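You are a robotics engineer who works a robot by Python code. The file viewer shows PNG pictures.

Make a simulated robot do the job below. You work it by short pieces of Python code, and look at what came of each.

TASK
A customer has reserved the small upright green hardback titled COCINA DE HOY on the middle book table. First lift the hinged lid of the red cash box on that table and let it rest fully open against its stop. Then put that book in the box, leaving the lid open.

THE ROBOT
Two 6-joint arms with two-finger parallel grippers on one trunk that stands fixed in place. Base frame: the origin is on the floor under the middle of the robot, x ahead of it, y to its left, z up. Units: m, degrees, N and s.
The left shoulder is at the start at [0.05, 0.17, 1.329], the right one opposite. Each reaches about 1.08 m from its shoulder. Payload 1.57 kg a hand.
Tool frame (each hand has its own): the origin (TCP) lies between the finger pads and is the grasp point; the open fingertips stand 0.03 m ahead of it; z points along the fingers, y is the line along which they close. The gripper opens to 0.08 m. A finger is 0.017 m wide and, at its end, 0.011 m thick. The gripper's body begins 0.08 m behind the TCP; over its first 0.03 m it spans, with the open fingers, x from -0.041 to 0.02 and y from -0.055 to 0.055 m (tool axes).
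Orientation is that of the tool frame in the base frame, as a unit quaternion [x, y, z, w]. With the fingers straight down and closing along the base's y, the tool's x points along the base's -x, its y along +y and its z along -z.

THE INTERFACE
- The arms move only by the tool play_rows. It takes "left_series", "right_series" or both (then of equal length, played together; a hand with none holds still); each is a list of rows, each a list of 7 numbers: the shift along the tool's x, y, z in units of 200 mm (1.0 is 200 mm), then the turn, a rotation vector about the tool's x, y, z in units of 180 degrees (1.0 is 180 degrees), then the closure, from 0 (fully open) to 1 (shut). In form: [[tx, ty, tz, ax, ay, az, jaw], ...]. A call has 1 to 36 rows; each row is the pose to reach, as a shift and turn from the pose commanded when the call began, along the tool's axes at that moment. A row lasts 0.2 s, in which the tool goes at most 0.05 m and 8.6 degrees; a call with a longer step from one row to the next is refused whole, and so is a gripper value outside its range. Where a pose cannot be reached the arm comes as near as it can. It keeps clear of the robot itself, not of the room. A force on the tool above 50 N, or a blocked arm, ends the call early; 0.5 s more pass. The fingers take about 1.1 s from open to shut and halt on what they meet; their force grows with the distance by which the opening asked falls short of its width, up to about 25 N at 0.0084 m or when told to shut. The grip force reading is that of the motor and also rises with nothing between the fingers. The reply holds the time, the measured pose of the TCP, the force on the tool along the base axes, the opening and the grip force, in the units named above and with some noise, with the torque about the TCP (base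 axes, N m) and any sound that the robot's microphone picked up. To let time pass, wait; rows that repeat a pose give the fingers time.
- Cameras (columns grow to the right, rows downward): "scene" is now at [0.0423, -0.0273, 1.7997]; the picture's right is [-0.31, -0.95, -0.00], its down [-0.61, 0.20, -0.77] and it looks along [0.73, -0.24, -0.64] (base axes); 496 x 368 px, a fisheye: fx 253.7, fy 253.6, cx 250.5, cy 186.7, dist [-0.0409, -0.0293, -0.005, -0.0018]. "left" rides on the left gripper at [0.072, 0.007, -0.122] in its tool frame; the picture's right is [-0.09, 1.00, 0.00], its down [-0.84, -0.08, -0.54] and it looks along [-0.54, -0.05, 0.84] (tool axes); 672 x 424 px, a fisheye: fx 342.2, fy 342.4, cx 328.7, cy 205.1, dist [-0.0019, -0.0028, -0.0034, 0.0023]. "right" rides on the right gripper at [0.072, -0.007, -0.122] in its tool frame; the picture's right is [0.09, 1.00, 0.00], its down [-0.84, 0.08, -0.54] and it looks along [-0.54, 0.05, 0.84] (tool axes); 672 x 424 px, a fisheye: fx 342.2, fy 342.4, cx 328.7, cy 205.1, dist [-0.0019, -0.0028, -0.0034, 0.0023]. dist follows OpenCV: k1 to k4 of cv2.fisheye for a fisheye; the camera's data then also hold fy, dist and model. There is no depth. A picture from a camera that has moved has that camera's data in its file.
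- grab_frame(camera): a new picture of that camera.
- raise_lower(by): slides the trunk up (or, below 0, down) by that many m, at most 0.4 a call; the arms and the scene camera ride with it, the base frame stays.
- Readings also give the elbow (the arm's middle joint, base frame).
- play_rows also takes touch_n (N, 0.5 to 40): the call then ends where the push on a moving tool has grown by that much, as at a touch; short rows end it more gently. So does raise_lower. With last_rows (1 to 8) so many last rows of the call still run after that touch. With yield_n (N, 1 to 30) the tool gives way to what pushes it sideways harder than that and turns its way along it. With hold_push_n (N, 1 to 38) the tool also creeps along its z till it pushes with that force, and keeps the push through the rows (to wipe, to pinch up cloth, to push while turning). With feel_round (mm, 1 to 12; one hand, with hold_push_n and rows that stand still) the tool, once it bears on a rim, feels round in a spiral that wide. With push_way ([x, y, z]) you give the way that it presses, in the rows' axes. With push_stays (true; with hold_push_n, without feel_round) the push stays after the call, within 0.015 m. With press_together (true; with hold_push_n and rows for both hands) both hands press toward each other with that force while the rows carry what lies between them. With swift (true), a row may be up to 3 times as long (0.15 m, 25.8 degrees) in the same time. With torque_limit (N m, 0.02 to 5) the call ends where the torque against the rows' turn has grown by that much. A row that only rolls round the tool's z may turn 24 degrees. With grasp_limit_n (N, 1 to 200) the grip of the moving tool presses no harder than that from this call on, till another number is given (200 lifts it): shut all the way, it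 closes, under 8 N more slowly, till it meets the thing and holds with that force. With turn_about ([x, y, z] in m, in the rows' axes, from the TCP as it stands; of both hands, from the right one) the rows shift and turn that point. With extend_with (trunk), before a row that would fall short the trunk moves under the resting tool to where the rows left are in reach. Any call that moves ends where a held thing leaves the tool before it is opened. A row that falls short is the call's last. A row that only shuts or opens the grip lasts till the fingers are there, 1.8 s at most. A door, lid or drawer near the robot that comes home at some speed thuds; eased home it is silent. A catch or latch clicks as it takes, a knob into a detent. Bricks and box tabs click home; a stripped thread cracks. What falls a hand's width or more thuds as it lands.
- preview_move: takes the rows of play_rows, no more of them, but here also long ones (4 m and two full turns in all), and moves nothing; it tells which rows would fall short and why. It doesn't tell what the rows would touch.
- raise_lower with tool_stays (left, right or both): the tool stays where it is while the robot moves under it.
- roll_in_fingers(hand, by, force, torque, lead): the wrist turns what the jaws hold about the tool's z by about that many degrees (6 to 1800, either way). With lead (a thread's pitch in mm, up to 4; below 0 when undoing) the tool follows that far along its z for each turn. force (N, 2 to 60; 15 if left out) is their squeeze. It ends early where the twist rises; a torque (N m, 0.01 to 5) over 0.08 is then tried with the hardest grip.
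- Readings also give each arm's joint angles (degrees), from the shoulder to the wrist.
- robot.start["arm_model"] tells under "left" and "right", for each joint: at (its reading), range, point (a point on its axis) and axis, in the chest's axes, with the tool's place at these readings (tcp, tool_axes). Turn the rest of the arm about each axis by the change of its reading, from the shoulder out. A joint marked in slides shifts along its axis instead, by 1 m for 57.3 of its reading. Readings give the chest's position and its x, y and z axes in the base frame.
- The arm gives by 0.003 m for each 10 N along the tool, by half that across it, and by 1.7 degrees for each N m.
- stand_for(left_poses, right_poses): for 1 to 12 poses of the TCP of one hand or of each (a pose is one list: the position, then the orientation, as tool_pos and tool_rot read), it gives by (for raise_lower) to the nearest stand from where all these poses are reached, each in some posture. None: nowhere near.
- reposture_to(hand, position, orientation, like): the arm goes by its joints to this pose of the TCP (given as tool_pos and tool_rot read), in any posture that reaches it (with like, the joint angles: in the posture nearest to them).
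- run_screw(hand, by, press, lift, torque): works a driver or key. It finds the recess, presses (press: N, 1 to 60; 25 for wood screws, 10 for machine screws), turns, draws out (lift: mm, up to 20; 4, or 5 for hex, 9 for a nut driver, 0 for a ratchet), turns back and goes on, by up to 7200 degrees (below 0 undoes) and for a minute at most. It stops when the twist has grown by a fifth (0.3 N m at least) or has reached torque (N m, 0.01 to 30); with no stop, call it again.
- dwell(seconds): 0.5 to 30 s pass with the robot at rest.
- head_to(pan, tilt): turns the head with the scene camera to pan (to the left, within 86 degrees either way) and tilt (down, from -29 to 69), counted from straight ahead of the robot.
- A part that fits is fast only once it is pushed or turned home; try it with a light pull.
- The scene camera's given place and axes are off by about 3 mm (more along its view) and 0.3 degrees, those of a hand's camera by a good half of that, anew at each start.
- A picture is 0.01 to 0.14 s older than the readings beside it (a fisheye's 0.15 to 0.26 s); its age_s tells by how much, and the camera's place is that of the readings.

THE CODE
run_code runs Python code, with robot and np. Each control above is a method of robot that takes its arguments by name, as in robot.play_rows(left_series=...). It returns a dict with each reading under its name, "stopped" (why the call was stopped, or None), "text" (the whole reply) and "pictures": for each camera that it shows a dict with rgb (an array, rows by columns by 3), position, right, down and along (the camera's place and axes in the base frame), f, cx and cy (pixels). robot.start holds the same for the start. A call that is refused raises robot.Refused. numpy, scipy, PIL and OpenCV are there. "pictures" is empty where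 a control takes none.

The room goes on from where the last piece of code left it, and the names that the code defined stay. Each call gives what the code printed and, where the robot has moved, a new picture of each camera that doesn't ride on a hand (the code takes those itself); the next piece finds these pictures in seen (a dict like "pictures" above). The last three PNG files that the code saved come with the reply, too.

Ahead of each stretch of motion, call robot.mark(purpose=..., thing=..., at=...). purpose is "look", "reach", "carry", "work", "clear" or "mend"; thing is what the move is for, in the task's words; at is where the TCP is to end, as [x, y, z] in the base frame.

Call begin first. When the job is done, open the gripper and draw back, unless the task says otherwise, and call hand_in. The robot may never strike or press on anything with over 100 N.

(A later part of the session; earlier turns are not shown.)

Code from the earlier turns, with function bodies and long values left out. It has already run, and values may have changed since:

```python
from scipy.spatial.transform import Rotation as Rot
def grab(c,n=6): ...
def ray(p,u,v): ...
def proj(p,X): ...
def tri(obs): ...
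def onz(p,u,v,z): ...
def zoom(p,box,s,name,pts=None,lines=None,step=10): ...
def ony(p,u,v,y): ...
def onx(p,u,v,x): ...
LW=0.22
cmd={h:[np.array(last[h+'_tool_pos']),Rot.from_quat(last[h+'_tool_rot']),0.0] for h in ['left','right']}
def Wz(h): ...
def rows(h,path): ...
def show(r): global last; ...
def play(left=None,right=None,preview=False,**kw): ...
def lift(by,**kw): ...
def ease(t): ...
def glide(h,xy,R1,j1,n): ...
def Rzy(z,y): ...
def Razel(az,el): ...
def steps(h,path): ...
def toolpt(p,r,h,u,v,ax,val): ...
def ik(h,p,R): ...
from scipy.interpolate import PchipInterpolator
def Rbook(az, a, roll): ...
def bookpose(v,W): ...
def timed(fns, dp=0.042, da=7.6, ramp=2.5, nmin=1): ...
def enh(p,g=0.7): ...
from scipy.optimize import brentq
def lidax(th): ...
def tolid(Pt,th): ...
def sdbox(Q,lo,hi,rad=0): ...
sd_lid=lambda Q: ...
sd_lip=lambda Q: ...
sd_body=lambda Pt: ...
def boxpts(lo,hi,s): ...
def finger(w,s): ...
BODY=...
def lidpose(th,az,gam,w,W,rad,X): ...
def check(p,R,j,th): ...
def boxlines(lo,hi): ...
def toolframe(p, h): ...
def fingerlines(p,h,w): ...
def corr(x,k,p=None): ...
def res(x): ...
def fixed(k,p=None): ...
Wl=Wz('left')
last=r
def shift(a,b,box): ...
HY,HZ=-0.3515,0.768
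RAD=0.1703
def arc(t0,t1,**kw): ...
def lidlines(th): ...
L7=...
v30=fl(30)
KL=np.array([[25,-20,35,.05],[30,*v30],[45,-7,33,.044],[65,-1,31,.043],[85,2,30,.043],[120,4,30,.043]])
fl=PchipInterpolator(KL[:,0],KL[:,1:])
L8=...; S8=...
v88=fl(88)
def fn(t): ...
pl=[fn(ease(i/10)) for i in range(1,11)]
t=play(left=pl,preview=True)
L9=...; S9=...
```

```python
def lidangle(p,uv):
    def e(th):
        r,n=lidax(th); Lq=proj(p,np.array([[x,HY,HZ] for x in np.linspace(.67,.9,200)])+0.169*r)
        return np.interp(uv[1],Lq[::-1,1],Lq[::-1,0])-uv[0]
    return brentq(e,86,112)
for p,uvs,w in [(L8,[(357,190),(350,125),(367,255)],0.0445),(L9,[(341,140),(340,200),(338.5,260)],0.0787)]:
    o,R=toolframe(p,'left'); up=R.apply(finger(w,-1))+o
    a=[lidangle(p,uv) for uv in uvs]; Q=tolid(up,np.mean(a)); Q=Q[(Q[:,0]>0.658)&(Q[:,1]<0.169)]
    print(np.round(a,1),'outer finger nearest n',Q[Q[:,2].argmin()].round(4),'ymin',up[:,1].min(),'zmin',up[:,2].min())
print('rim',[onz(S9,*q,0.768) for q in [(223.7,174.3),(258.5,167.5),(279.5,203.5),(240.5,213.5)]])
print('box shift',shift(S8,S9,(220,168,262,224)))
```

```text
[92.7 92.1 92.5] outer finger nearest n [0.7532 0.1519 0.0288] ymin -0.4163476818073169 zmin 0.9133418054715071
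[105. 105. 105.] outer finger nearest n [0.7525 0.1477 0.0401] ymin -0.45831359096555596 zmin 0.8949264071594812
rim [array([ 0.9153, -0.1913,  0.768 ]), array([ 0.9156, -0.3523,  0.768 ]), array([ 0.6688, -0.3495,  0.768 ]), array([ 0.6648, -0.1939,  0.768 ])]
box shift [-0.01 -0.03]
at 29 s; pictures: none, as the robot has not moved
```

```python
sd_lid=lambda Q:sdbox(Q,[0.657,0.0,0],[0.90,0.169,0.029])
sd_lip=lambda Q:sdbox(Q,[0.7425,0.166,0.003],[0.811,0.178,0.012])
def state(h):
    p,R,j=cmd[h]; d=R.as_matrix()[:,2]; w=p-LW*d
    az=np.degrees(np.arctan2(d[1],d[0])); a=np.degrees(np.arcsin(-d[2]))
    roll=np.degrees((Rbook(az,a,0).inv()*R).as_rotvec()[2])
    return np.array([w[0],w[1],az,a,roll])
sl,sr=state('left'),state('right'); print(sl,sr,Wz('left'),Wz('right'))
Wr=Wz('right')
KLf=np.array([sl,[0.468,sl[1]+0.002,2,-14,24],[0.455,-0.30,4,-16,16],[0.46,-0.08,9,-8,5],[0.48,0.10,14,5,0],[0.48,0.10,14,5,0]])
fL=PchipInterpolator([0,.2,.35,.55,.8,1],KLf)
KRf=np.array([sr,[0.36,-0.54,-24,-7,90],[0.385,-0.50,-16,-12,90],[0.44,-0.36,1,-12,90],[0.485,-0.278,2,4,90],[0.53,-0.2665,0,25,90]])
fR=PchipInterpolator([0,.2,.35,.58,.8,1],KRf)
fnL=lambda t:(*bookpose(fL(t),Wl),0.0); fnR=lambda t:(*bookpose(fR(t),Wr),1.0)
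BK=boxpts([-.0645,-.016,-.005],[.0665,.016,.156],.004)
ts=timed([fnL,fnR],dp=0.035,da=4.5,ramp=3)
pl=[fnL(t) for t in ts]; pr=[fnR(t) for t in ts]
for a,b in zip(pl,pr):
    A=a[1].apply(np.r_[finger(.08,1),finger(.08,-1),BODY])+a[0]; B=b[1].apply(np.r_[finger(.031,1),finger(.031,-1),BODY,BK])+b[0]
    cl=lambda Z:round(1e3*min(sd_lid(tolid(Z,105)).min(),sd_lip(tolid(Z,105)).min()))
    print(ik('left',*a[:2]),ik('right',*b[:2]),cl(A),cl(B),B[:,2].min().round(3),B[:,0].max().round(3))
print(play(pl,pr,preview=True))
print('floor far edge',[onx(L7,*q,0.897) for q in [(432,22),(390,8)]],'rim',[onx(L7,*q,0.898) for q in [(428,72),(340,46)]],[onz(L7,*q,0.768) for q in [(428,72),(340,46)]])
```

```text
[ 0.50822304 -0.40629663  2.25791802  7.31537276 29.24856692] [  0.36  -0.54 -24.     0.    90.  ] 0.9579999999999999 0.9584000000000001
[-51.5  73.5 -81.9 -54.   56. ] [ 49.9  48.2  90.4 -25.9   0.3] 10 162 0.904 0.731
[-51.7  73.3 -84.6 -54.1  57.8] [ 49.9  48.2  91.5 -25.9   1.4] 7 162 0.905 0.731
[-52.1  72.9 -89.1 -54.2  60.9] [ 49.9  48.2  93.5 -26.    3.2] 7 163 0.906 0.731
[-52.6  72.4 -94.5 -54.7  64.7] [ 49.9  48.2  96.  -26.1   5.4] 19 164 0.908 0.731
[-53.   71.9 -99.7 -55.4  68.6] [ 49.9  48.2  98.9 -26.2   8. ] 32 164 0.909 0.731
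[ -53.5   71.4 -104.6  -56.4   72.7] [ 49.9  48.2 102.6 -26.5  11.3] 45 166 0.909 0.73
[ -53.7   69.8 -107.7  -57.1   77.5] [ 49.4  48.1 108.7 -27.5  16.7] 54 162 0.909 0.733
[ -52.4   67.  -108.7  -56.6   80.6] [ 47.8  47.7 112.  -28.9  19.5] 52 143 0.909 0.742
[ -50.8   64.3 -109.3  -55.8   83.3] [ 46.1  47.4 113.6 -30.   20.8] 61 124 0.909 0.752
[ -49.    61.8 -109.7  -54.7   85.8] [ 44.3  46.9 114.  -30.7  21. ] 82 105 0.909 0.761
[ -47.    59.5 -109.5  -53.4   88. ] [ 42.4  46.4 113.7 -31.2  20.6] 108 87 0.909 0.769
[ -44.8   57.2 -108.9  -51.8   89.8] [ 40.3  45.8 113.4 -31.6  20.2] 135 73 0.909 0.776
[ -42.4   55.1 -107.9  -50.    91.2] [ 38.1  45.2 113.2 -31.9  20. ] 165 65 0.909 0.782
[ -39.9   53.1 -106.7  -47.9   92.4] [ 35.8  44.7 113.1 -32.   19.9] 195 60 0.909 0.788
[ -37.2   51.2 -105.4  -45.7   93.4] [ 33.4  44.2 113.2 -31.9  20. ] 225 52 0.909 0.793
[ -34.2   49.5 -103.9  -43.4   94.1] [ 30.8  43.8 113.5 -31.5  20.3] 255 45 0.909 0.798
[ -31.1   47.9 -102.2  -40.8   94.3] [ 28.   43.5 114.2 -30.5  21.1] 285 44 0.909 0.805
[ -27.8   46.6 -100.1  -38.    94. ] [ 25.5  43.4 115.4 -29.   22.5] 314 52 0.909 0.813
[-24.3  45.5 -97.3 -35.1  92.9] [ 23.4  43.4 115.6 -27.   23.1] 344 54 0.909 0.821
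[-20.6  44.7 -93.8 -32.1  91. ] [ 21.3  43.4 113.8 -24.6  21.9] 372 48 0.909 0.829
[-16.8  44.1 -89.5 -29.1  88.1] [ 19.1  43.5 109.6 -21.9  18.3] 399 45 0.909 0.837
[-12.9  43.7 -84.  -26.2  83.9] [ 16.8  43.8 101.2 -19.   10.6] 426 47 0.908 0.847
[ -9.9  43.6 -78.9 -24.1  79.7] [ 14.8  44.3  87.2 -16.8  -2.7] 447 55 0.901 0.856
[ -9.1  43.6 -77.4 -23.6  78.5] [ 13.6  45.1  71.2 -16.4 -18.1] 452 57 0.891 0.866
[ -9.1  43.6 -77.4 -23.6  78.5] [ 12.8  46.   55.9 -17.4 -32.9] 452 54 0.88 0.873
[ -9.1  43.6 -77.4 -23.6  78.5] [ 12.1  46.9  43.1 -19.4 -45.2] 452 47 0.852 0.878
[ -9.1  43.6 -77.4 -23.6  78.5] [ 11.7  47.7  33.1 -22.2 -54.8] 452 39 0.824 0.88
[ -9.1  43.6 -77.4 -23.6  78.5] [ 11.4  48.4  26.8 -24.9 -60.9] 452 31 0.802 0.879
[ -9.1  43.6 -77.4 -23.6  78.5] [ 11.3  48.8  23.6 -26.7 -63.9] 452 26 0.789 0.878
[ -9.1  43.6 -77.4 -23.6  78.5] [ 11.2  49.   22.7 -27.3 -64.8] 452 24 0.785 0.878
left hand would fall short: row 14, 15, 16, 17, 18, 19, 21 (row 14: the arm can't take that pose from this posture; short by 0.022 m and 2.0 degrees; another posture of the arm reaches the last pose; with extend_with the robot looks for a place from which the rows are in reach)
floor far edge [array([ 0.897 , -0.1967,  0.7209]), array([ 0.897 , -0.2378,  0.7222])] rim [array([ 0.898 , -0.1847,  0.7697]), array([ 0.898 , -0.2683,  0.7751])] [array([ 0.9039, -0.1843,  0.768 ]), array([ 0.9237, -0.2737,  0.768 ])]
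at 29 s; pictures: scene
```

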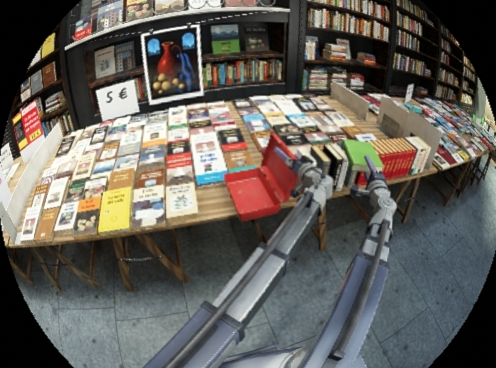

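```python
print('alone',play(left=pl,preview=True))
print('right alone',play(right=pr,preview=True)[:300])
for name,Kk,tk in [
 ('roll kept',[sl,[0.468,sl[1]+0.002,2,-14,29],[0.455,-0.30,4,-16,29],[0.46,-0.08,9,-8,29],[0.48,0.10,14,5,29],[0.48,0.10,14,5,29]],[0,.2,.35,.55,.8,1]),
 ('farther',[sl,[0.472,sl[1]+0.002,2,-14,27],[0.475,-0.30,4,-16,25],[0.50,-0.08,9,-8,25],[0.52,0.10,14,5,25],[0.52,0.10,14,5,25]],[0,.2,.35,.55,.8,1])]:
    fL=PchipInterpolator(tk,np.array(Kk))
    ts=timed([fnL,fnR],dp=0.035,da=4.5,ramp=3)
    pl=[fnL(t) for t in ts]; pr=[fnR(t) for t in ts]
    print(name,len(pl),play(pl,pr,preview=True))
```

```text
alone left hand would fall short: row 14, 15, 16, 17, 18, 19, 21 (row 14: the arm can't take that pose from this posture; short by 0.022 m and 2.0 degrees; another posture of the arm reaches the last pose; with extend_with the robot looks for a place from which the rows are in reach)
right alone right hand would fall short: row 10, 11, 12, 13, 14, 15, 16, 17, 18, 19, 20, 21, 22, 23, 24, 25, 26, 27, 28, 29, 30 (row 10: the arm would meet the other arm; short by 0.01 m and 1.0 degrees; no clear posture reaches the last pose from here; with extend_with the robot looks for a place from which th
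roll kept 30 left hand would fall short: row 14, 15, 16, 17, 18, 19, 21 (row 14: the arm can't take that pose from this posture; short by 0.022 m and 1.0 degrees; another posture of the arm reaches the last pose; with extend_with the robot looks for a place from which the rows are in reach)
farther 30 left hand would fall short: row 14, 15, 16, 17, 18, 19, 21 (row 14: the arm can't take that pose from this posture; short by 0.022 m and 1.0 degrees; another posture of the arm reaches the last pose; with extend_with the robot looks for a place from which the rows are in reach)
at 29 s; pictures: scene
```

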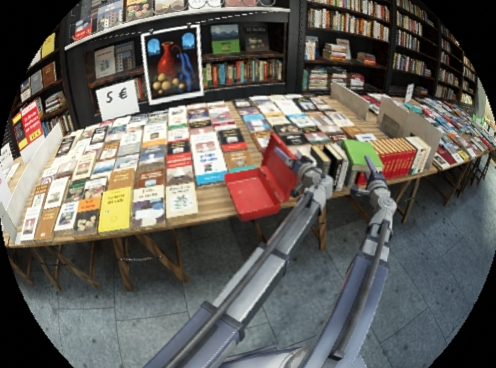

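```python
for dz in [-0.003,-0.0015,0.0015,0.003]:
    q=[(p+[0,0,dz*min(1,(i+1)/6)],R,j) for i,(p,R,j) in enumerate(pl)]
    print(dz,play(left=q,preview=True)[:190])
q=[fnL(t) for t in timed([fnL],dp=0.022,da=4.5,ramp=3)]
print(len(q),play(left=q,preview=True)[:190])
o,R=toolframe(L9,'left'); print(o-cmd['left'][0],np.degrees((R*cmd['left'][1].inv()).as_rotvec()))
```

```text
-0.003 every row is in reach
-0.0015 left hand would fall short: row 16 (row 16: the arm can't take that pose from this posture; short by 0.012 m and 1.0 degrees; another posture of the arm reaches the last pose; with extend_wi
0.0015 left hand would fall short: row 13, 14, 15, 16, 17, 18, 19, 20, 21, 22, 23, 24, 25, 26, 27 (row 13: the arm can't take that pose from this posture; short by 0.034 m and 2.0 degrees; no clear
0.003 left hand would fall short: row 4, 6, 7, 8, 9, 10, 11, 12, 13, 14, 15, 16, 17, 18, 19, 20, 21, 22, 23, 24, 25, 26, 27, 28, 29, 30 (row 4: the arm can't take that pose from this posture; shor
34 left hand would fall short: row 14, 16, 17, 18, 19, 25, 26, 27 (row 14: the arm can't take that pose from this posture; short by 0.011 m and 1.0 degrees; another posture of the arm reaches t
[-0.0014812  -0.00173155  0.0004752 ] [ 0.23857506 -0.42296696 -0.1142068 ]
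at 29 s; pictures: scene
```

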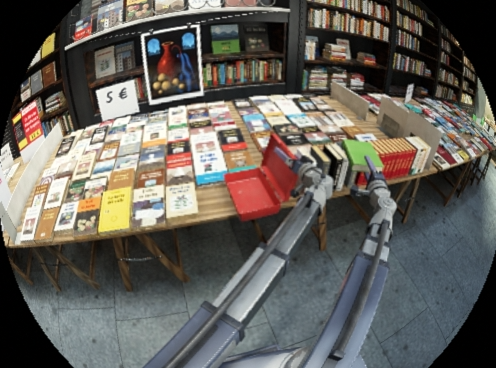

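```python
o,R=toolframe(L9,'left'); cmd['left']=[(o+last['left_tool_pos'])/2,Rot.concatenate([R,Rot.from_quat(last['left_tool_rot'])]).mean(),0.0]
R9=grab('right',4); o,R=toolframe(R9,'right'); print(o-cmd['right'][0],np.degrees((R*cmd['right'][1].inv()).as_rotvec()))
cmd['right'][0][:2]=((o+last['right_tool_pos'])/2)[:2]
sl,sr=state('left'),state('right'); Wl=Wz('left'); print(sl,sr,Wl)
fL=PchipInterpolator([0,.2,.35,.55,.8,1],np.array([sl,[0.468,sl[1],2,-14,27],[0.455,-0.30,4,-16,27],[0.46,-0.08,9,-8,27],[0.48,0.10,14,5,27],[0.48,0.10,14,5,27]]))
KRf=np.array([sr,[sr[0],sr[1],-24,-7,90],[0.385,-0.50,-16,-12,90],[0.44,-0.36,1,-12,90],[0.485,-0.278,2,4,90],[0.53,-0.2675,0,24.5,90]])
fR=PchipInterpolator([0,.2,.35,.58,.8,1],KRf)
ts=timed([fnL,fnR],dp=0.035,da=4.5,ramp=3)
pl0=[fnL(t) for t in ts]; pr=[fnR(t) for t in ts]
for dz in [0,-0.001,-0.002,0.001]:
    pl=[(p+[0,0,dz*min(1,(i+1)/14)],R,j) for i,(p,R,j) in enumerate(pl0)]
    t=play(pl,pr,preview=True); print(dz,t[:200])
    if 'every row' in t: break
if 'every row' in t:
    robot.mark(purpose='carry',thing='green hardback COCINA DE HOY',at=pr[-1][0].round(3).tolist())
    play(pl,pr)
    P10={c:grab(c) for c in ['scene','left','right']}
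    BOXL=boxlines([0.658,-0.3495,0.722],[0.899,-0.184,0.768])
    zoom(enh(P10['right']),(0,0,672,424),2,'a.png',step=50,lines=BOXL+lidlines(105))
    zoom(enh(P10['left']),(0,0,672,424),2,'b.png',step=50,lines=BOXL+lidlines(105))
    zoom(P10['scene'],(170,110,340,230),7,'c.png')
```

```text
[-0.00291452 -0.00126893 -0.0015903 ] [0.26143239 0.053527   0.0152386 ]
[ 0.50748551 -0.40736008  2.16329015  6.8904978  29.49714846] [  0.35645274  -0.54169344 -24.           0.          90.        ] 0.9570751031119564
0 left hand would fall short: row 16 (row 16: the arm can't take that pose from this posture; short by 0.023 m and 1.0 degrees; another posture of the arm reaches the last pose; with extend_with the rob
-0.001 every row is in reach
stopped: None
t: 35.8
left_tool_pos: [0.6918, 0.1533, 0.9369]
left_tool_rot: [0.084, 0.735, 0.235, 0.63]
left_ft_force: [-0.3, -0.2, 0.0]
left_ft_torque: [-0.04, 0.03, 0.0]
left_grip_width: 0.0787
left_grip_force: 0.1
left_joint angles: [-9.2, 0.0, 0.6, 1.3, -76.5, -23.7, 50.7]
left_elbow: [0.3776, 0.115, 0.9564]
right_tool_pos: [0.7303, -0.268, 0.8655]
right_tool_rot: [0.594, 0.595, 0.382, 0.383]
right_ft_force: [0.2, 0.2, -4.9]
right_ft_torque: [-0.04, 0.32, 0.0]
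right_grip_width: 0.031
right_grip_force: 25.5
right_joint angles: [11.4, 0.0, 2.7, 2.4, 23.5, -26.8, 64.0]
right_elbow: [0.4299, -0.2471, 0.9606]
left joints allow a turn about the tool's z of: [220.0, -120.0]
right joints allow a turn about the tool's z of: [110.0, -230.0]
trunk travel left (down, up): [-0.465, 0.505]
chest position: [0.0002, -0.0011, 0.9581]
chest axes: [[1.0, 0.0, -0.0006], [0.0, 1.0, 0.0003], [0.0006, -0.0003, 1.0]]
head pan, tilt: [-18.1, 39.7]
at 36 s; pictures: scene, a.png, b.png, c.png
```

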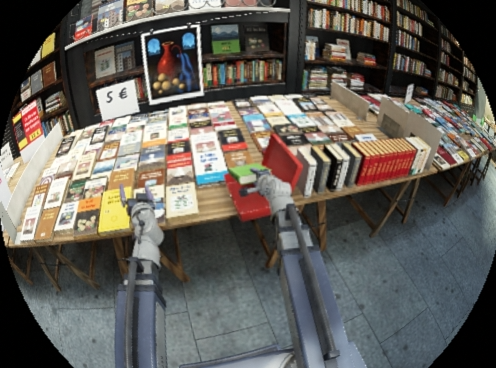

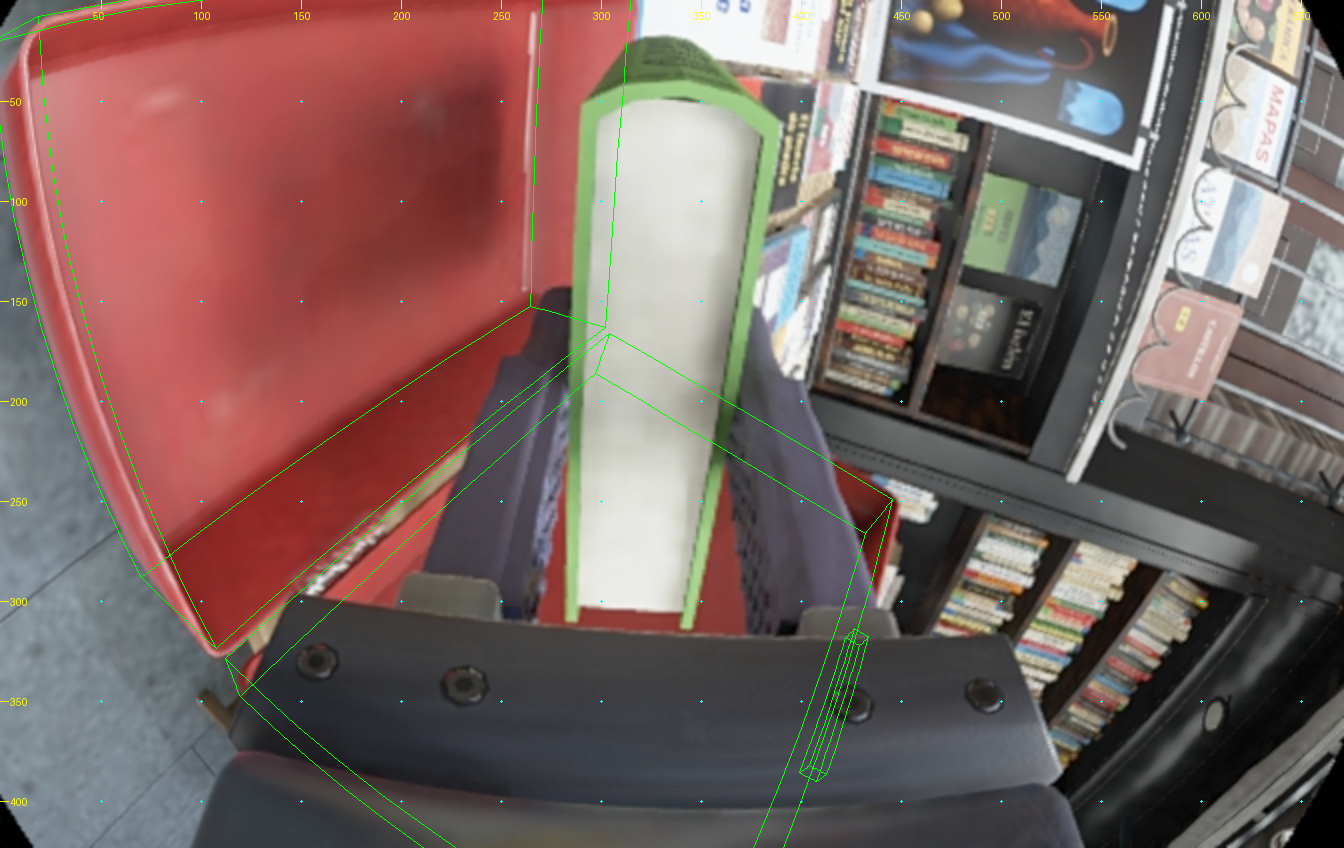

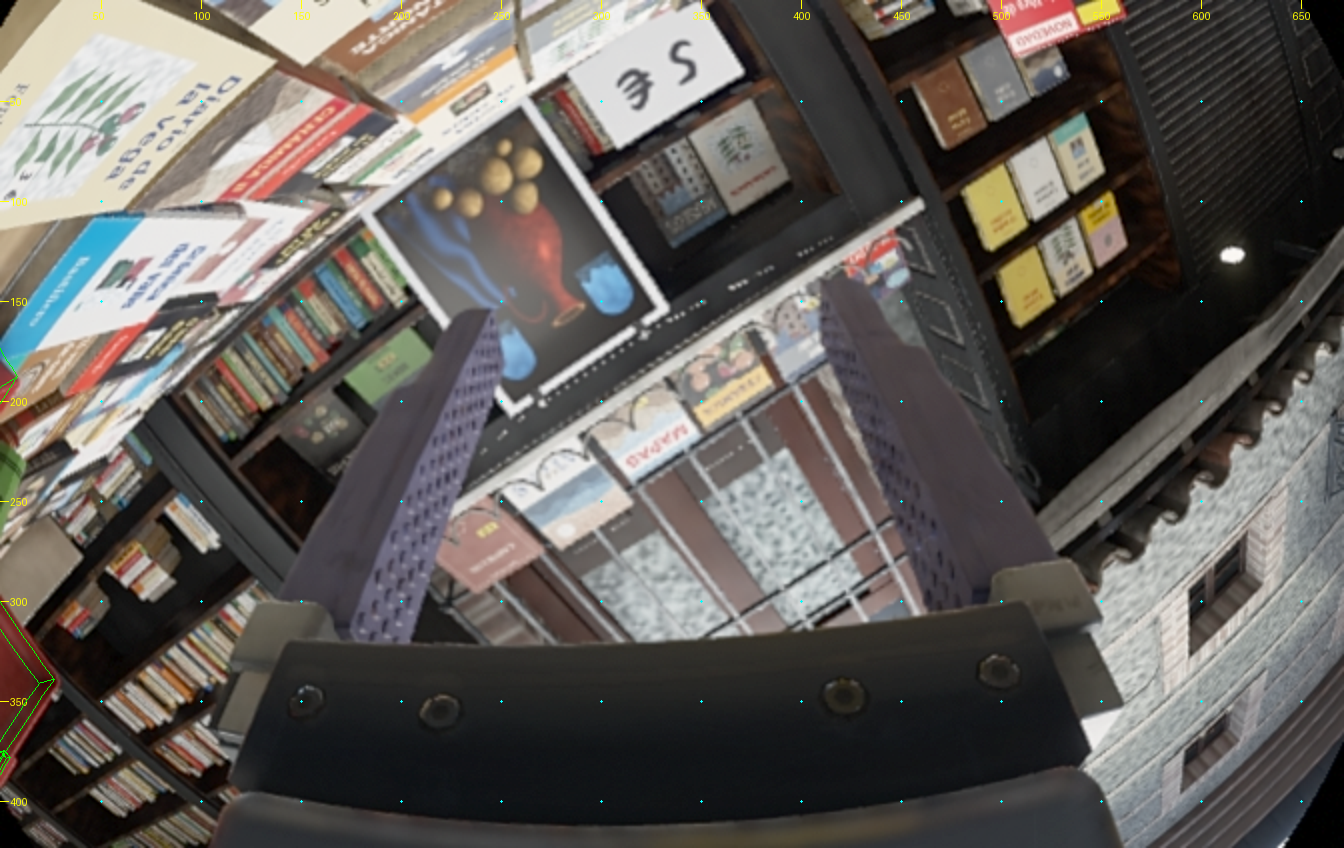

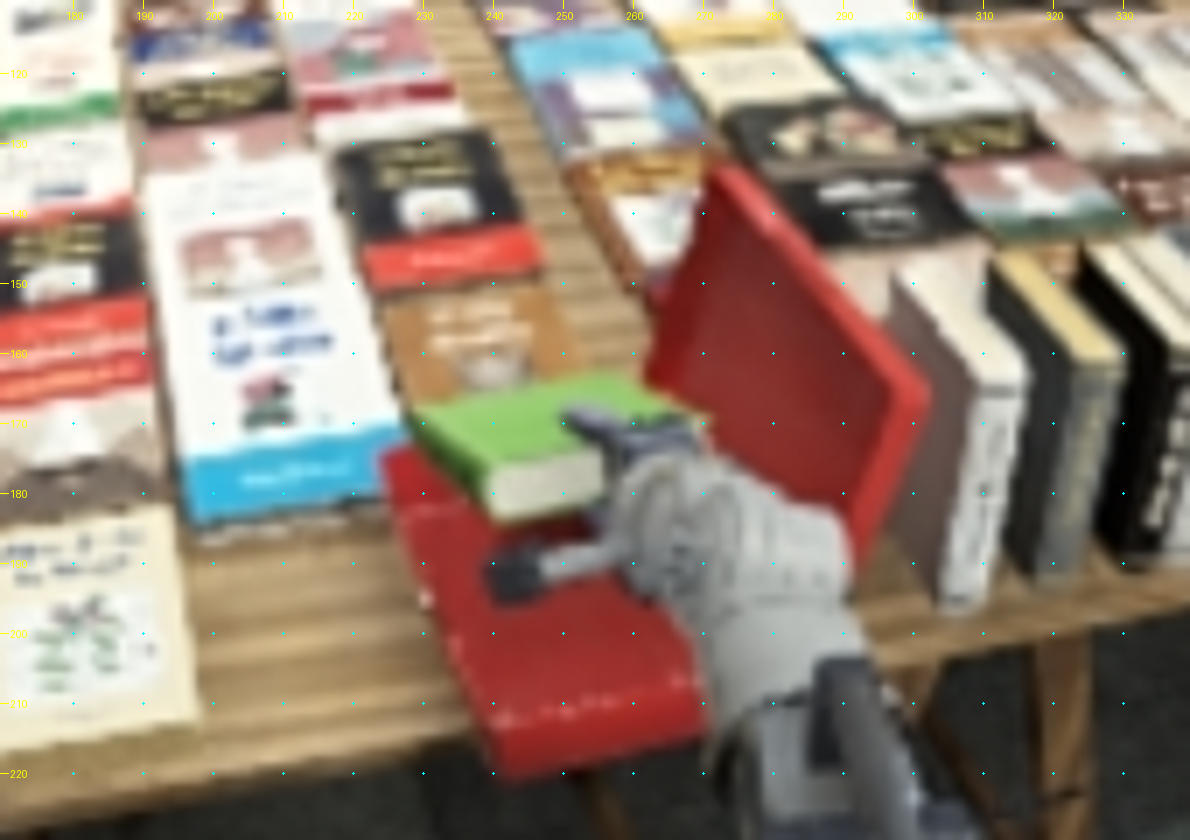

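```python
def landv(a,xe):
    t=np.radians(a); return [xe-0.3745*np.cos(t)+0.016*np.sin(t),-0.2675,0,a,90]
pr=[]
for i in range(1,11):
    s=i/10; s=s*(1.5-0.5*s); a=24.5+(36.6-24.5)*s
    p,R=bookpose(landv(a,0.8642+0.0058*min(1,s*1.3)),Wr); pr.append((p,R,1.0))
    print(round(a,1),(p+R.apply([0,-0.016,0.1545])).round(4),(p+R.apply([0,0.016,0.1545])).round(4))
t=play(right=pr,preview=True); print(t)
if 'every row' in t:
    robot.mark(purpose='carry',thing='green hardback COCINA DE HOY',at=pr[-1][0].round(3).tolist())
    play(right=pr,touch_n=2.0)
    P11={c:grab(c) for c in ['scene','right']}
    o,R=toolframe(P11['right'],'right'); print(o,o+R.apply([0,-0.016,0.1545]))
    zoom(enh(P11['right']),(0,0,672,424),2,'a.png',step=50,lines=BOXL)
    zoom(P11['scene'],(170,110,340,230),7,'c.png')
```

```text
26.3 [ 0.8653 -0.2675  0.7784] [ 0.8794 -0.2675  0.8071]
27.9 [ 0.8663 -0.2675  0.7691] [ 0.8813 -0.2675  0.7974]
29.4 [ 0.8673 -0.2675  0.7606] [ 0.883  -0.2675  0.7885]
30.8 [ 0.8681 -0.2675  0.7529] [ 0.8845 -0.2675  0.7804]
32.1 [ 0.8689 -0.2675  0.746 ] [ 0.8859 -0.2675  0.7732]
33.2 [ 0.8696 -0.2675  0.7399] [ 0.8872 -0.2675  0.7667]
34.2 [ 0.87   -0.2675  0.7345] [ 0.888  -0.2675  0.7609]
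35.1 [ 0.87   -0.2675  0.7297] [ 0.8884 -0.2675  0.7559]
35.9 [ 0.87   -0.2675  0.7257] [ 0.8888 -0.2675  0.7516]
36.6 [ 0.87   -0.2675  0.7223] [ 0.8891 -0.2675  0.748 ]
every row is in reach
stopped: stopped in row 10 (right hand): the force on the tool changed by as much as was asked; the commanded pose now lies on the row's line, as far along as the tool got
t: 38.9
left_tool_pos: [0.6918, 0.1533, 0.9369]
left_tool_rot: [0.084, 0.735, 0.235, 0.63]
left_ft_force: [0.8, 1.2, -0.1]
left_ft_torque: [0.02, 0.0, 0.03]
left_grip_width: 0.0787
left_grip_force: 0.2
left_joint angles: [-9.2, 0.0, 0.6, 1.3, -76.5, -23.7, 50.7]
left_elbow: [0.3776, 0.115, 0.9564]
right_tool_pos: [0.7532, -0.2656, 0.8277]
right_tool_rot: [0.629, 0.63, 0.322, 0.322]
right_ft_force: [0.4, 0.6, -3.0]
right_ft_torque: [-0.07, 0.11, 0.0]
right_grip_width: 0.031
right_grip_force: 24.2
right_joint angles: [10.3, 0.0, 4.0, 3.6, 13.8, -37.1, 72.8]
right_elbow: [0.4748, -0.2495, 0.9589]
right joints allow a turn about the tool's z of: [100.0, -240.0]
trunk travel left (down, up): [-0.464, 0.506]
chest position: [0.0001, -0.0011, 0.9581]
chest axes: [[1.0, 0.0, -0.0006], [0.0, 1.0, 0.0003], [0.0006, -0.0003, 1.0]]
head pan, tilt: [-18.1, 39.7]
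stopped in row 10 (right hand): the force on the tool changed by as much as was asked; the commanded pose now lies on the row's line, as far along as the tool got
[ 0.75334915 -0.26543917  0.82776121] [ 0.86898223 -0.26550618  0.72405375]
at 39 s; pictures: scene, a.png, c.png
```

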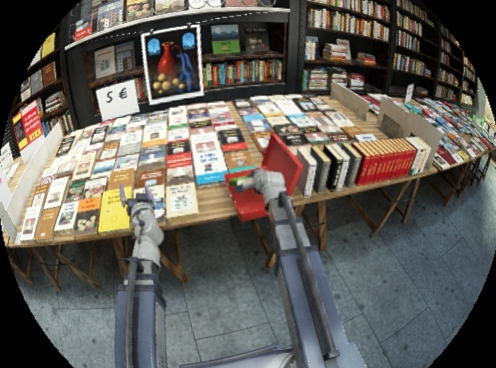

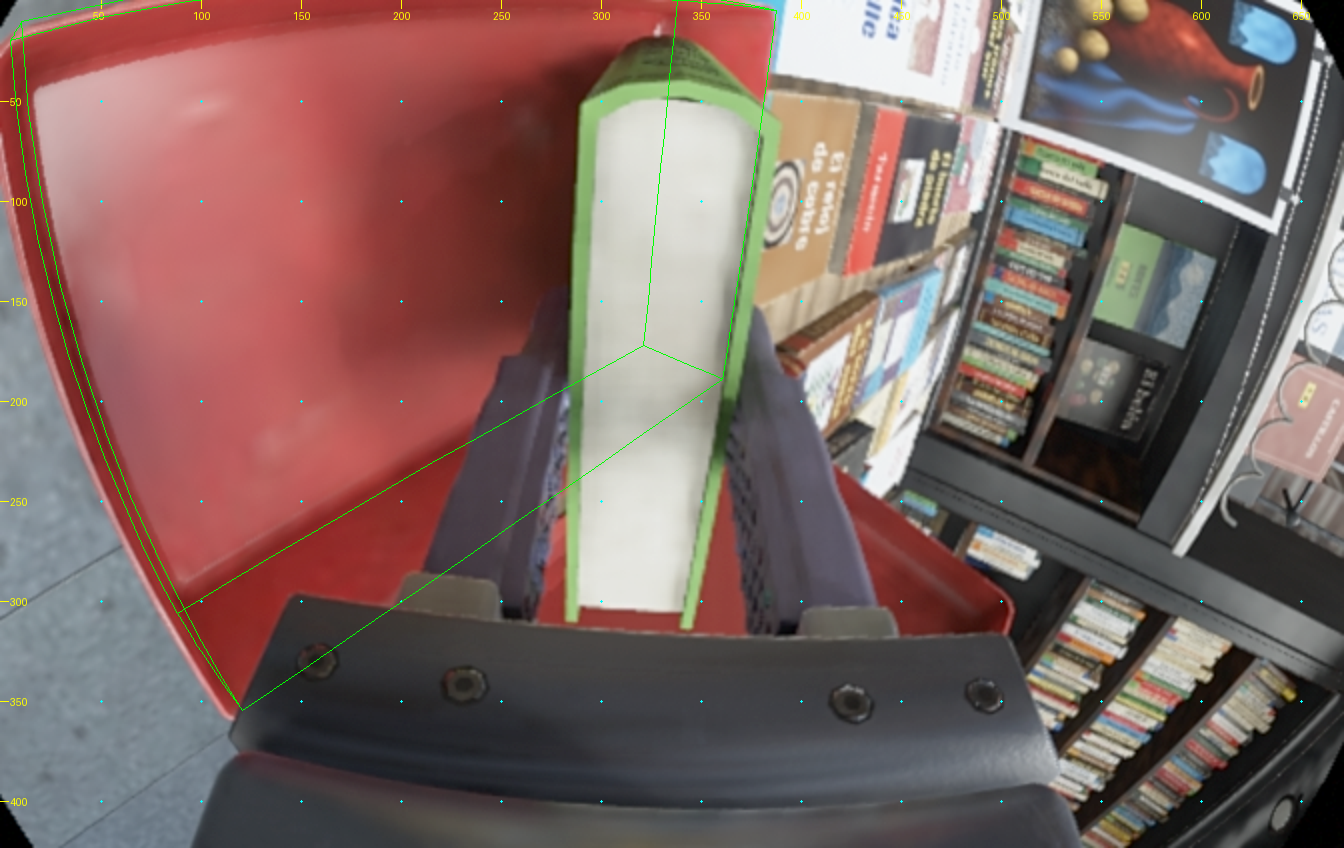

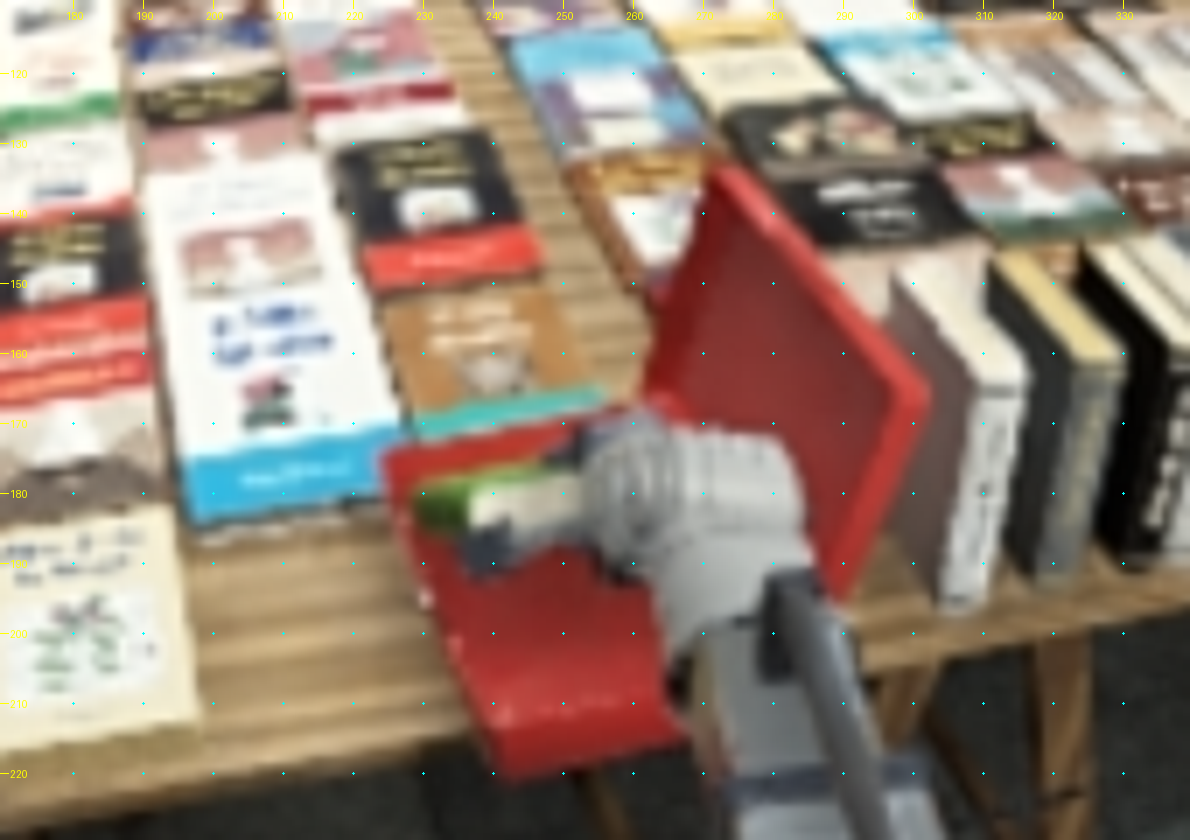

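```python
sr=state('right'); Wr=Wz('right'); print(sr,Wr)
KK=np.array([[0,0.031,sr[3],0.0355,0.869],[3,0.046,sr[3]+0.5,0.0355,0.869],[8,0.076,41,0.0355,0.872],[10,0.08,44.5,0.0355,0.875],[14,0.08,50.3,0.032,0.879],[16,0.08,51,0.024,0.879],[22,0.08,51,0.0,0.879],[24,0.08,51,0.0,0.872]])
fk=PchipInterpolator(KK[:,0],KK[:,1:]); pr=[]
for i in range(0,25):
    w,a,s,xe=fk(i); t=np.radians(a)
    Bz=Wr-(0.25-s)*np.sin(t)-w/2*np.cos(t); be=np.arcsin((Bz-0.724)/0.16); Bx=xe-0.16*np.cos(be)
    p,R=bookpose([Bx-(0.25-s)*np.cos(t)+w/2*np.sin(t),sr[1],sr[2],a,sr[4]],Wr)
    lo=R.apply(finger(w,-1))+p; up=R.apply(finger(w,1))+p
    gap=((up-[xe,0,0.724])@[np.sin(be),0,np.cos(be)]).min()-0.032
    if i: pr.append((p,R,float(np.clip(1-w/0.08,0,1))))
    print(i,p.round(4),'beta %.1f upper gap %.3f floor %.3f rim %.3f'%(np.degrees(be),gap,lo[:,2].min()-0.724,np.hypot(lo[:,0]-0.661,lo[:,2]-0.768).min()))
t=play(right=pr,preview=True); print(t)
if 'every row' in t:
    robot.mark(purpose='carry',thing='green hardback COCINA DE HOY',at=pr[-1][0].round(3).tolist())
    play(right=pr)
    P12={c:grab(c) for c in ['scene','right']}
    zoom(enh(P12['right']),(0,0,672,424),2,'a.png',step=50,lines=boxlines([0.719,-0.330,0.724],[0.879,-0.2,0.756]))
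    zoom(P12['scene'],(170,110,340,230),7,'c.png')
```

```text
[ 0.57480865 -0.26574169  0.04550895 35.81897554 89.95449105] 0.9564497762296369
0 [ 0.7533 -0.2656  0.8277] beta 36.1 upper gap -0.001 floor 0.065 rim 0.072
1 [ 0.7532 -0.2656  0.8275] beta 35.2 upper gap 0.003 floor 0.062 rim 0.069
2 [ 0.7529 -0.2656  0.8269] beta 34.1 upper gap 0.007 floor 0.060 rim 0.066
3 [ 0.7527 -0.2656  0.8261] beta 32.9 upper gap 0.012 floor 0.057 rim 0.063
4 [ 0.7525 -0.2656  0.8247] beta 31.3 upper gap 0.017 floor 0.053 rim 0.059
5 [ 0.7525 -0.2656  0.8224] beta 29.3 upper gap 0.021 floor 0.048 rim 0.054
6 [ 0.7528 -0.2656  0.8193] beta 27.1 upper gap 0.026 floor 0.042 rim 0.049
7 [ 0.7533 -0.2656  0.8158] beta 25.0 upper gap 0.029 floor 0.036 rim 0.045
8 [ 0.754  -0.2656  0.8121] beta 23.2 upper gap 0.030 floor 0.031 rim 0.041
9 [ 0.7551 -0.2656  0.8073] beta 21.3 upper gap 0.028 floor 0.026 rim 0.038
10 [ 0.7562 -0.2656  0.8022] beta 19.6 upper gap 0.026 floor 0.021 rim 0.036
11 [ 0.7567 -0.2656  0.7976] beta 18.1 upper gap 0.022 floor 0.017 rim 0.035
12 [ 0.757  -0.2656  0.7931] beta 16.6 upper gap 0.018 floor 0.013 rim 0.033
13 [ 0.7568 -0.2656  0.7894] beta 15.2 upper gap 0.015 floor 0.009 rim 0.032
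14 [ 0.7559 -0.2656  0.7872] beta 14.2 upper gap 0.014 floor 0.008 rim 0.030
15 [ 0.7531 -0.2656  0.786 ] beta 12.9 upper gap 0.014 floor 0.007 rim 0.028
16 [ 0.7495 -0.2656  0.7855] beta 11.4 upper gap 0.014 floor 0.006 rim 0.025
17 [ 0.7459 -0.2656  0.7855] beta 10.1 upper gap 0.016 floor 0.006 rim 0.022
18 [ 0.742  -0.2656  0.7855] beta 8.6 upper gap 0.018 floor 0.006 rim 0.019
19 [ 0.7381 -0.2656  0.7855] beta 7.2 upper gap 0.019 floor 0.006 rim 0.016
20 [ 0.7349 -0.2656  0.7855] beta 5.9 upper gap 0.021 floor 0.006 rim 0.013
21 [ 0.7326 -0.2656  0.7855] beta 5.0 upper gap 0.023 floor 0.006 rim 0.012
22 [ 0.7317 -0.2656  0.7855] beta 4.7 upper gap 0.023 floor 0.006 rim 0.011
23 [ 0.7293 -0.2656  0.7855] beta 4.7 upper gap 0.023 floor 0.006 rim 0.009
24 [ 0.7247 -0.2656  0.7855] beta 4.7 upper gap 0.023 floor 0.006 rim 0.006
every row is in reach
stopped: None
t: 44.2
left_tool_pos: [0.6916, 0.1534, 0.9371]
left_tool_rot: [0.082, 0.735, 0.236, 0.631]
left_ft_force: [-0.1, -0.5, -0.1]
left_ft_torque: [0.03, 0.01, -0.01]
left_grip_width: 0.0787
left_grip_force: 0.0
left_joint angles: [-9.2, 0.0, 0.6, 1.3, -76.5, -23.7, 50.7]
left_elbow: [0.3776, 0.115, 0.9564]
right_tool_pos: [0.7256, -0.266, 0.7868]
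right_tool_rot: [0.667, 0.666, 0.237, 0.236]
right_ft_force: [0.2, -0.4, 0.1]
right_ft_torque: [0.02, 0.01, 0.03]
right_grip_width: 0.0802
right_grip_force: 0.0
right_joint angles: [10.2, 0.0, 4.4, 4.0, 8.4, -51.8, 76.9]
right_elbow: [0.4902, -0.2483, 0.9588]
right joints allow a turn about the tool's z of: [90.0, -250.0]
trunk travel left (down, up): [-0.464, 0.506]
chest position: [-0.0001, -0.001, 0.9581]
chest axes: [[1.0, 0.0, -0.0003], [0.0, 1.0, 0.0002], [0.0003, -0.0002, 1.0]]
head pan, tilt: [-18.1, 39.7]
at 44 s; pictures: scene, a.png, c.png
```

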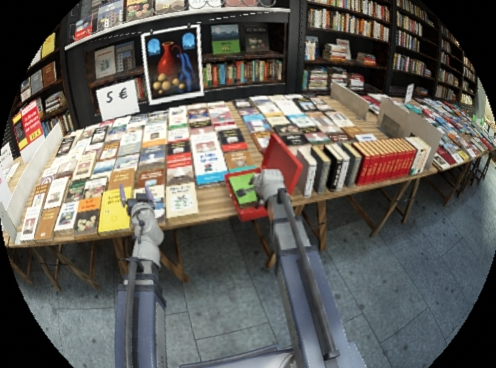

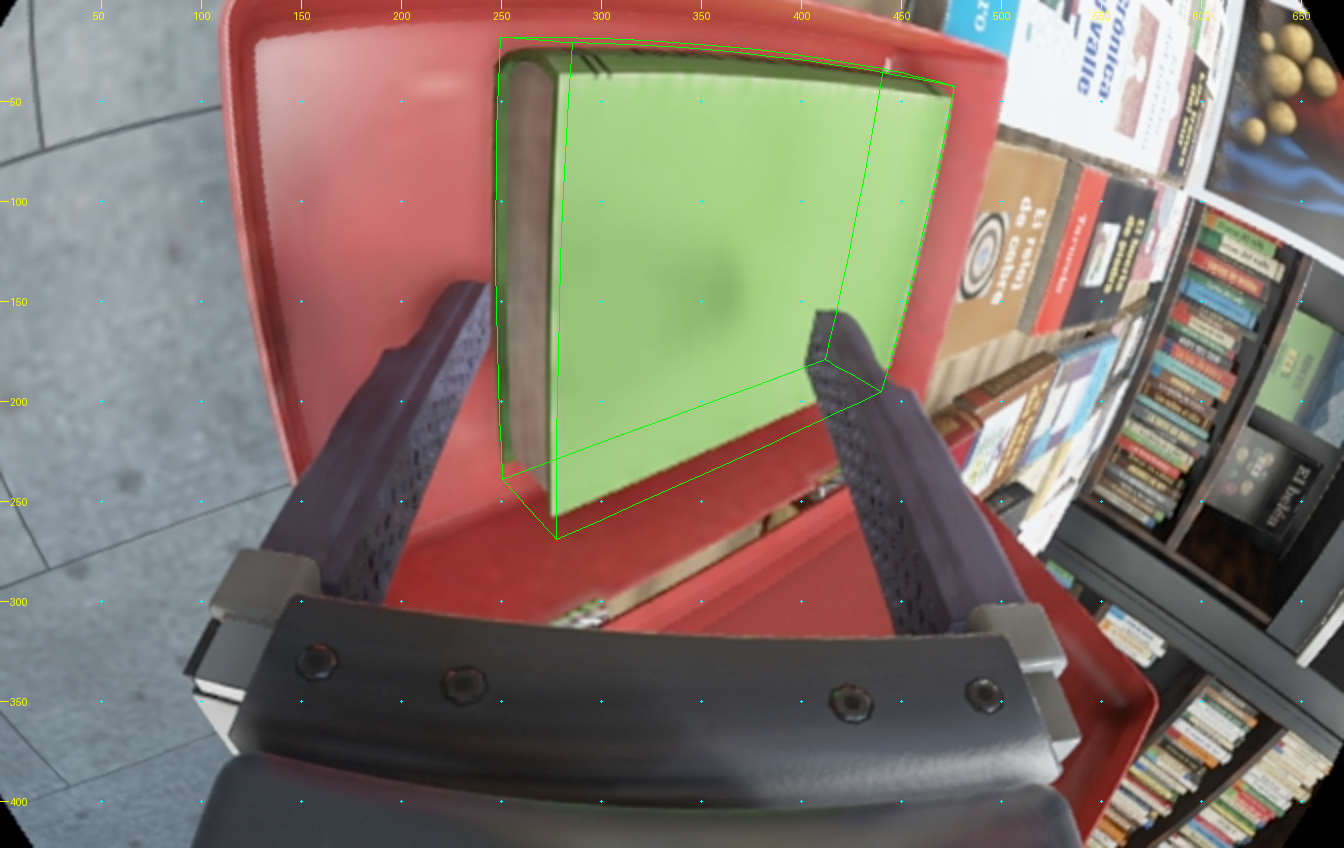

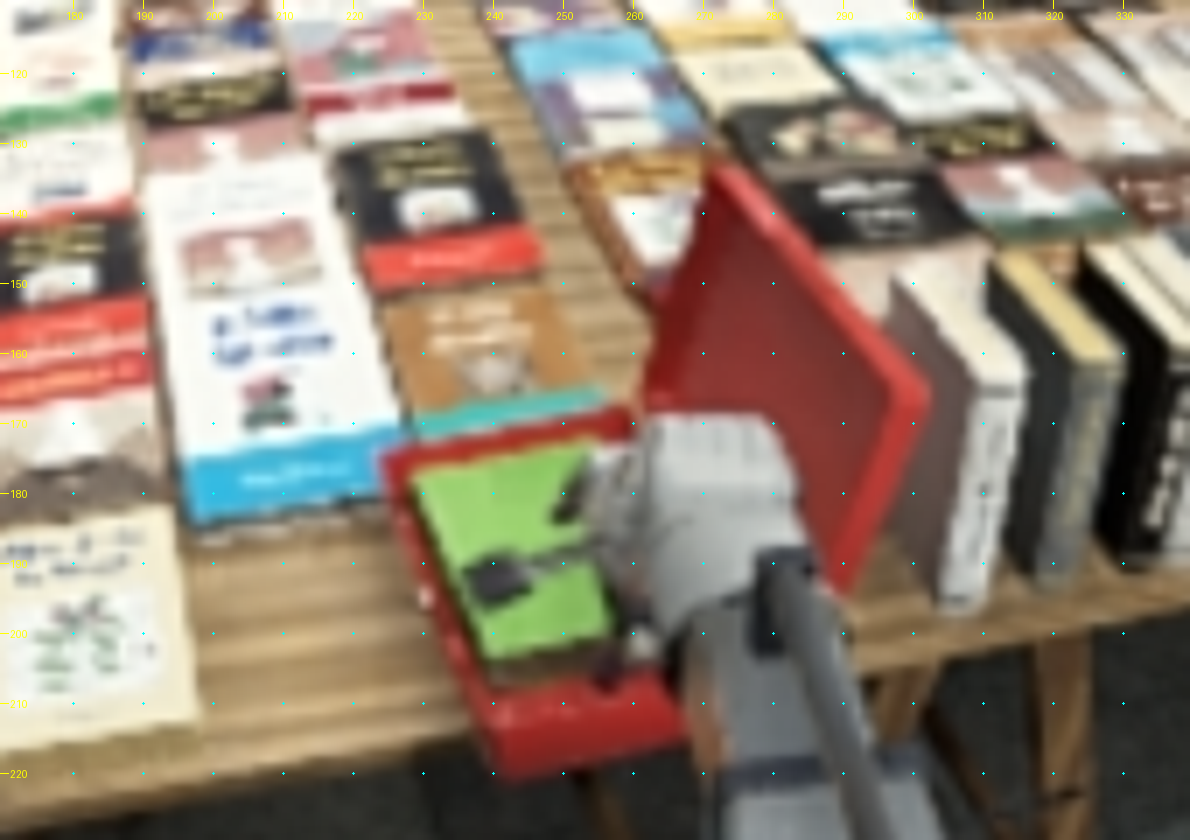

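```python
robot.mark(purpose='clear',thing='green hardback COCINA DE HOY',at=(cmd['right'][0]+[0,0,0.26]).round(3).tolist())
lift(0.26)
P13={c:grab(c) for c in ['scene','right']}
zoom(enh(P13['right']),(0,0,672,424),2,'a.png',step=50,lines=lidlines(105))
zoom(P13['scene'],(170,130,400,280),6,'c.png',step=50)
```

```text
stopped: None
t: 47.6
left_tool_pos: [0.6934, 0.1533, 1.1974]
left_tool_rot: [0.084, 0.735, 0.235, 0.63]
left_ft_force: [0.6, 0.8, -0.6]
left_ft_torque: [-0.01, -0.04, -0.01]
left_grip_width: 0.0787
left_grip_force: 0.0
left_joint angles: [-9.1, 0.0, 0.6, 1.3, -76.3, -23.7, 50.5]
left_elbow: [0.381, 0.1181, 1.2191]
right_tool_pos: [0.726, -0.2671, 1.0469]
right_tool_rot: [0.666, 0.667, 0.234, 0.236]
right_ft_force: [0.2, -0.1, 0.2]
right_ft_torque: [-0.02, 0.01, 0.0]
right_grip_width: 0.0802
right_grip_force: 0.1
right_joint angles: [10.1, 0.0, 4.4, 4.0, 8.0, -51.9, 77.0]
right_elbow: [0.4912, -0.2473, 1.2191]
trunk travel left (down, up): [-0.724, 0.246]
chest position: [0.0008, -0.0004, 1.2182]
chest axes: [[1.0, 0.0, -0.0003], [0.0, 1.0, 0.0002], [0.0003, -0.0002, 1.0]]
head pan, tilt: [-18.1, 39.7]
at 48 s; pictures: scene, a.png, c.png
```

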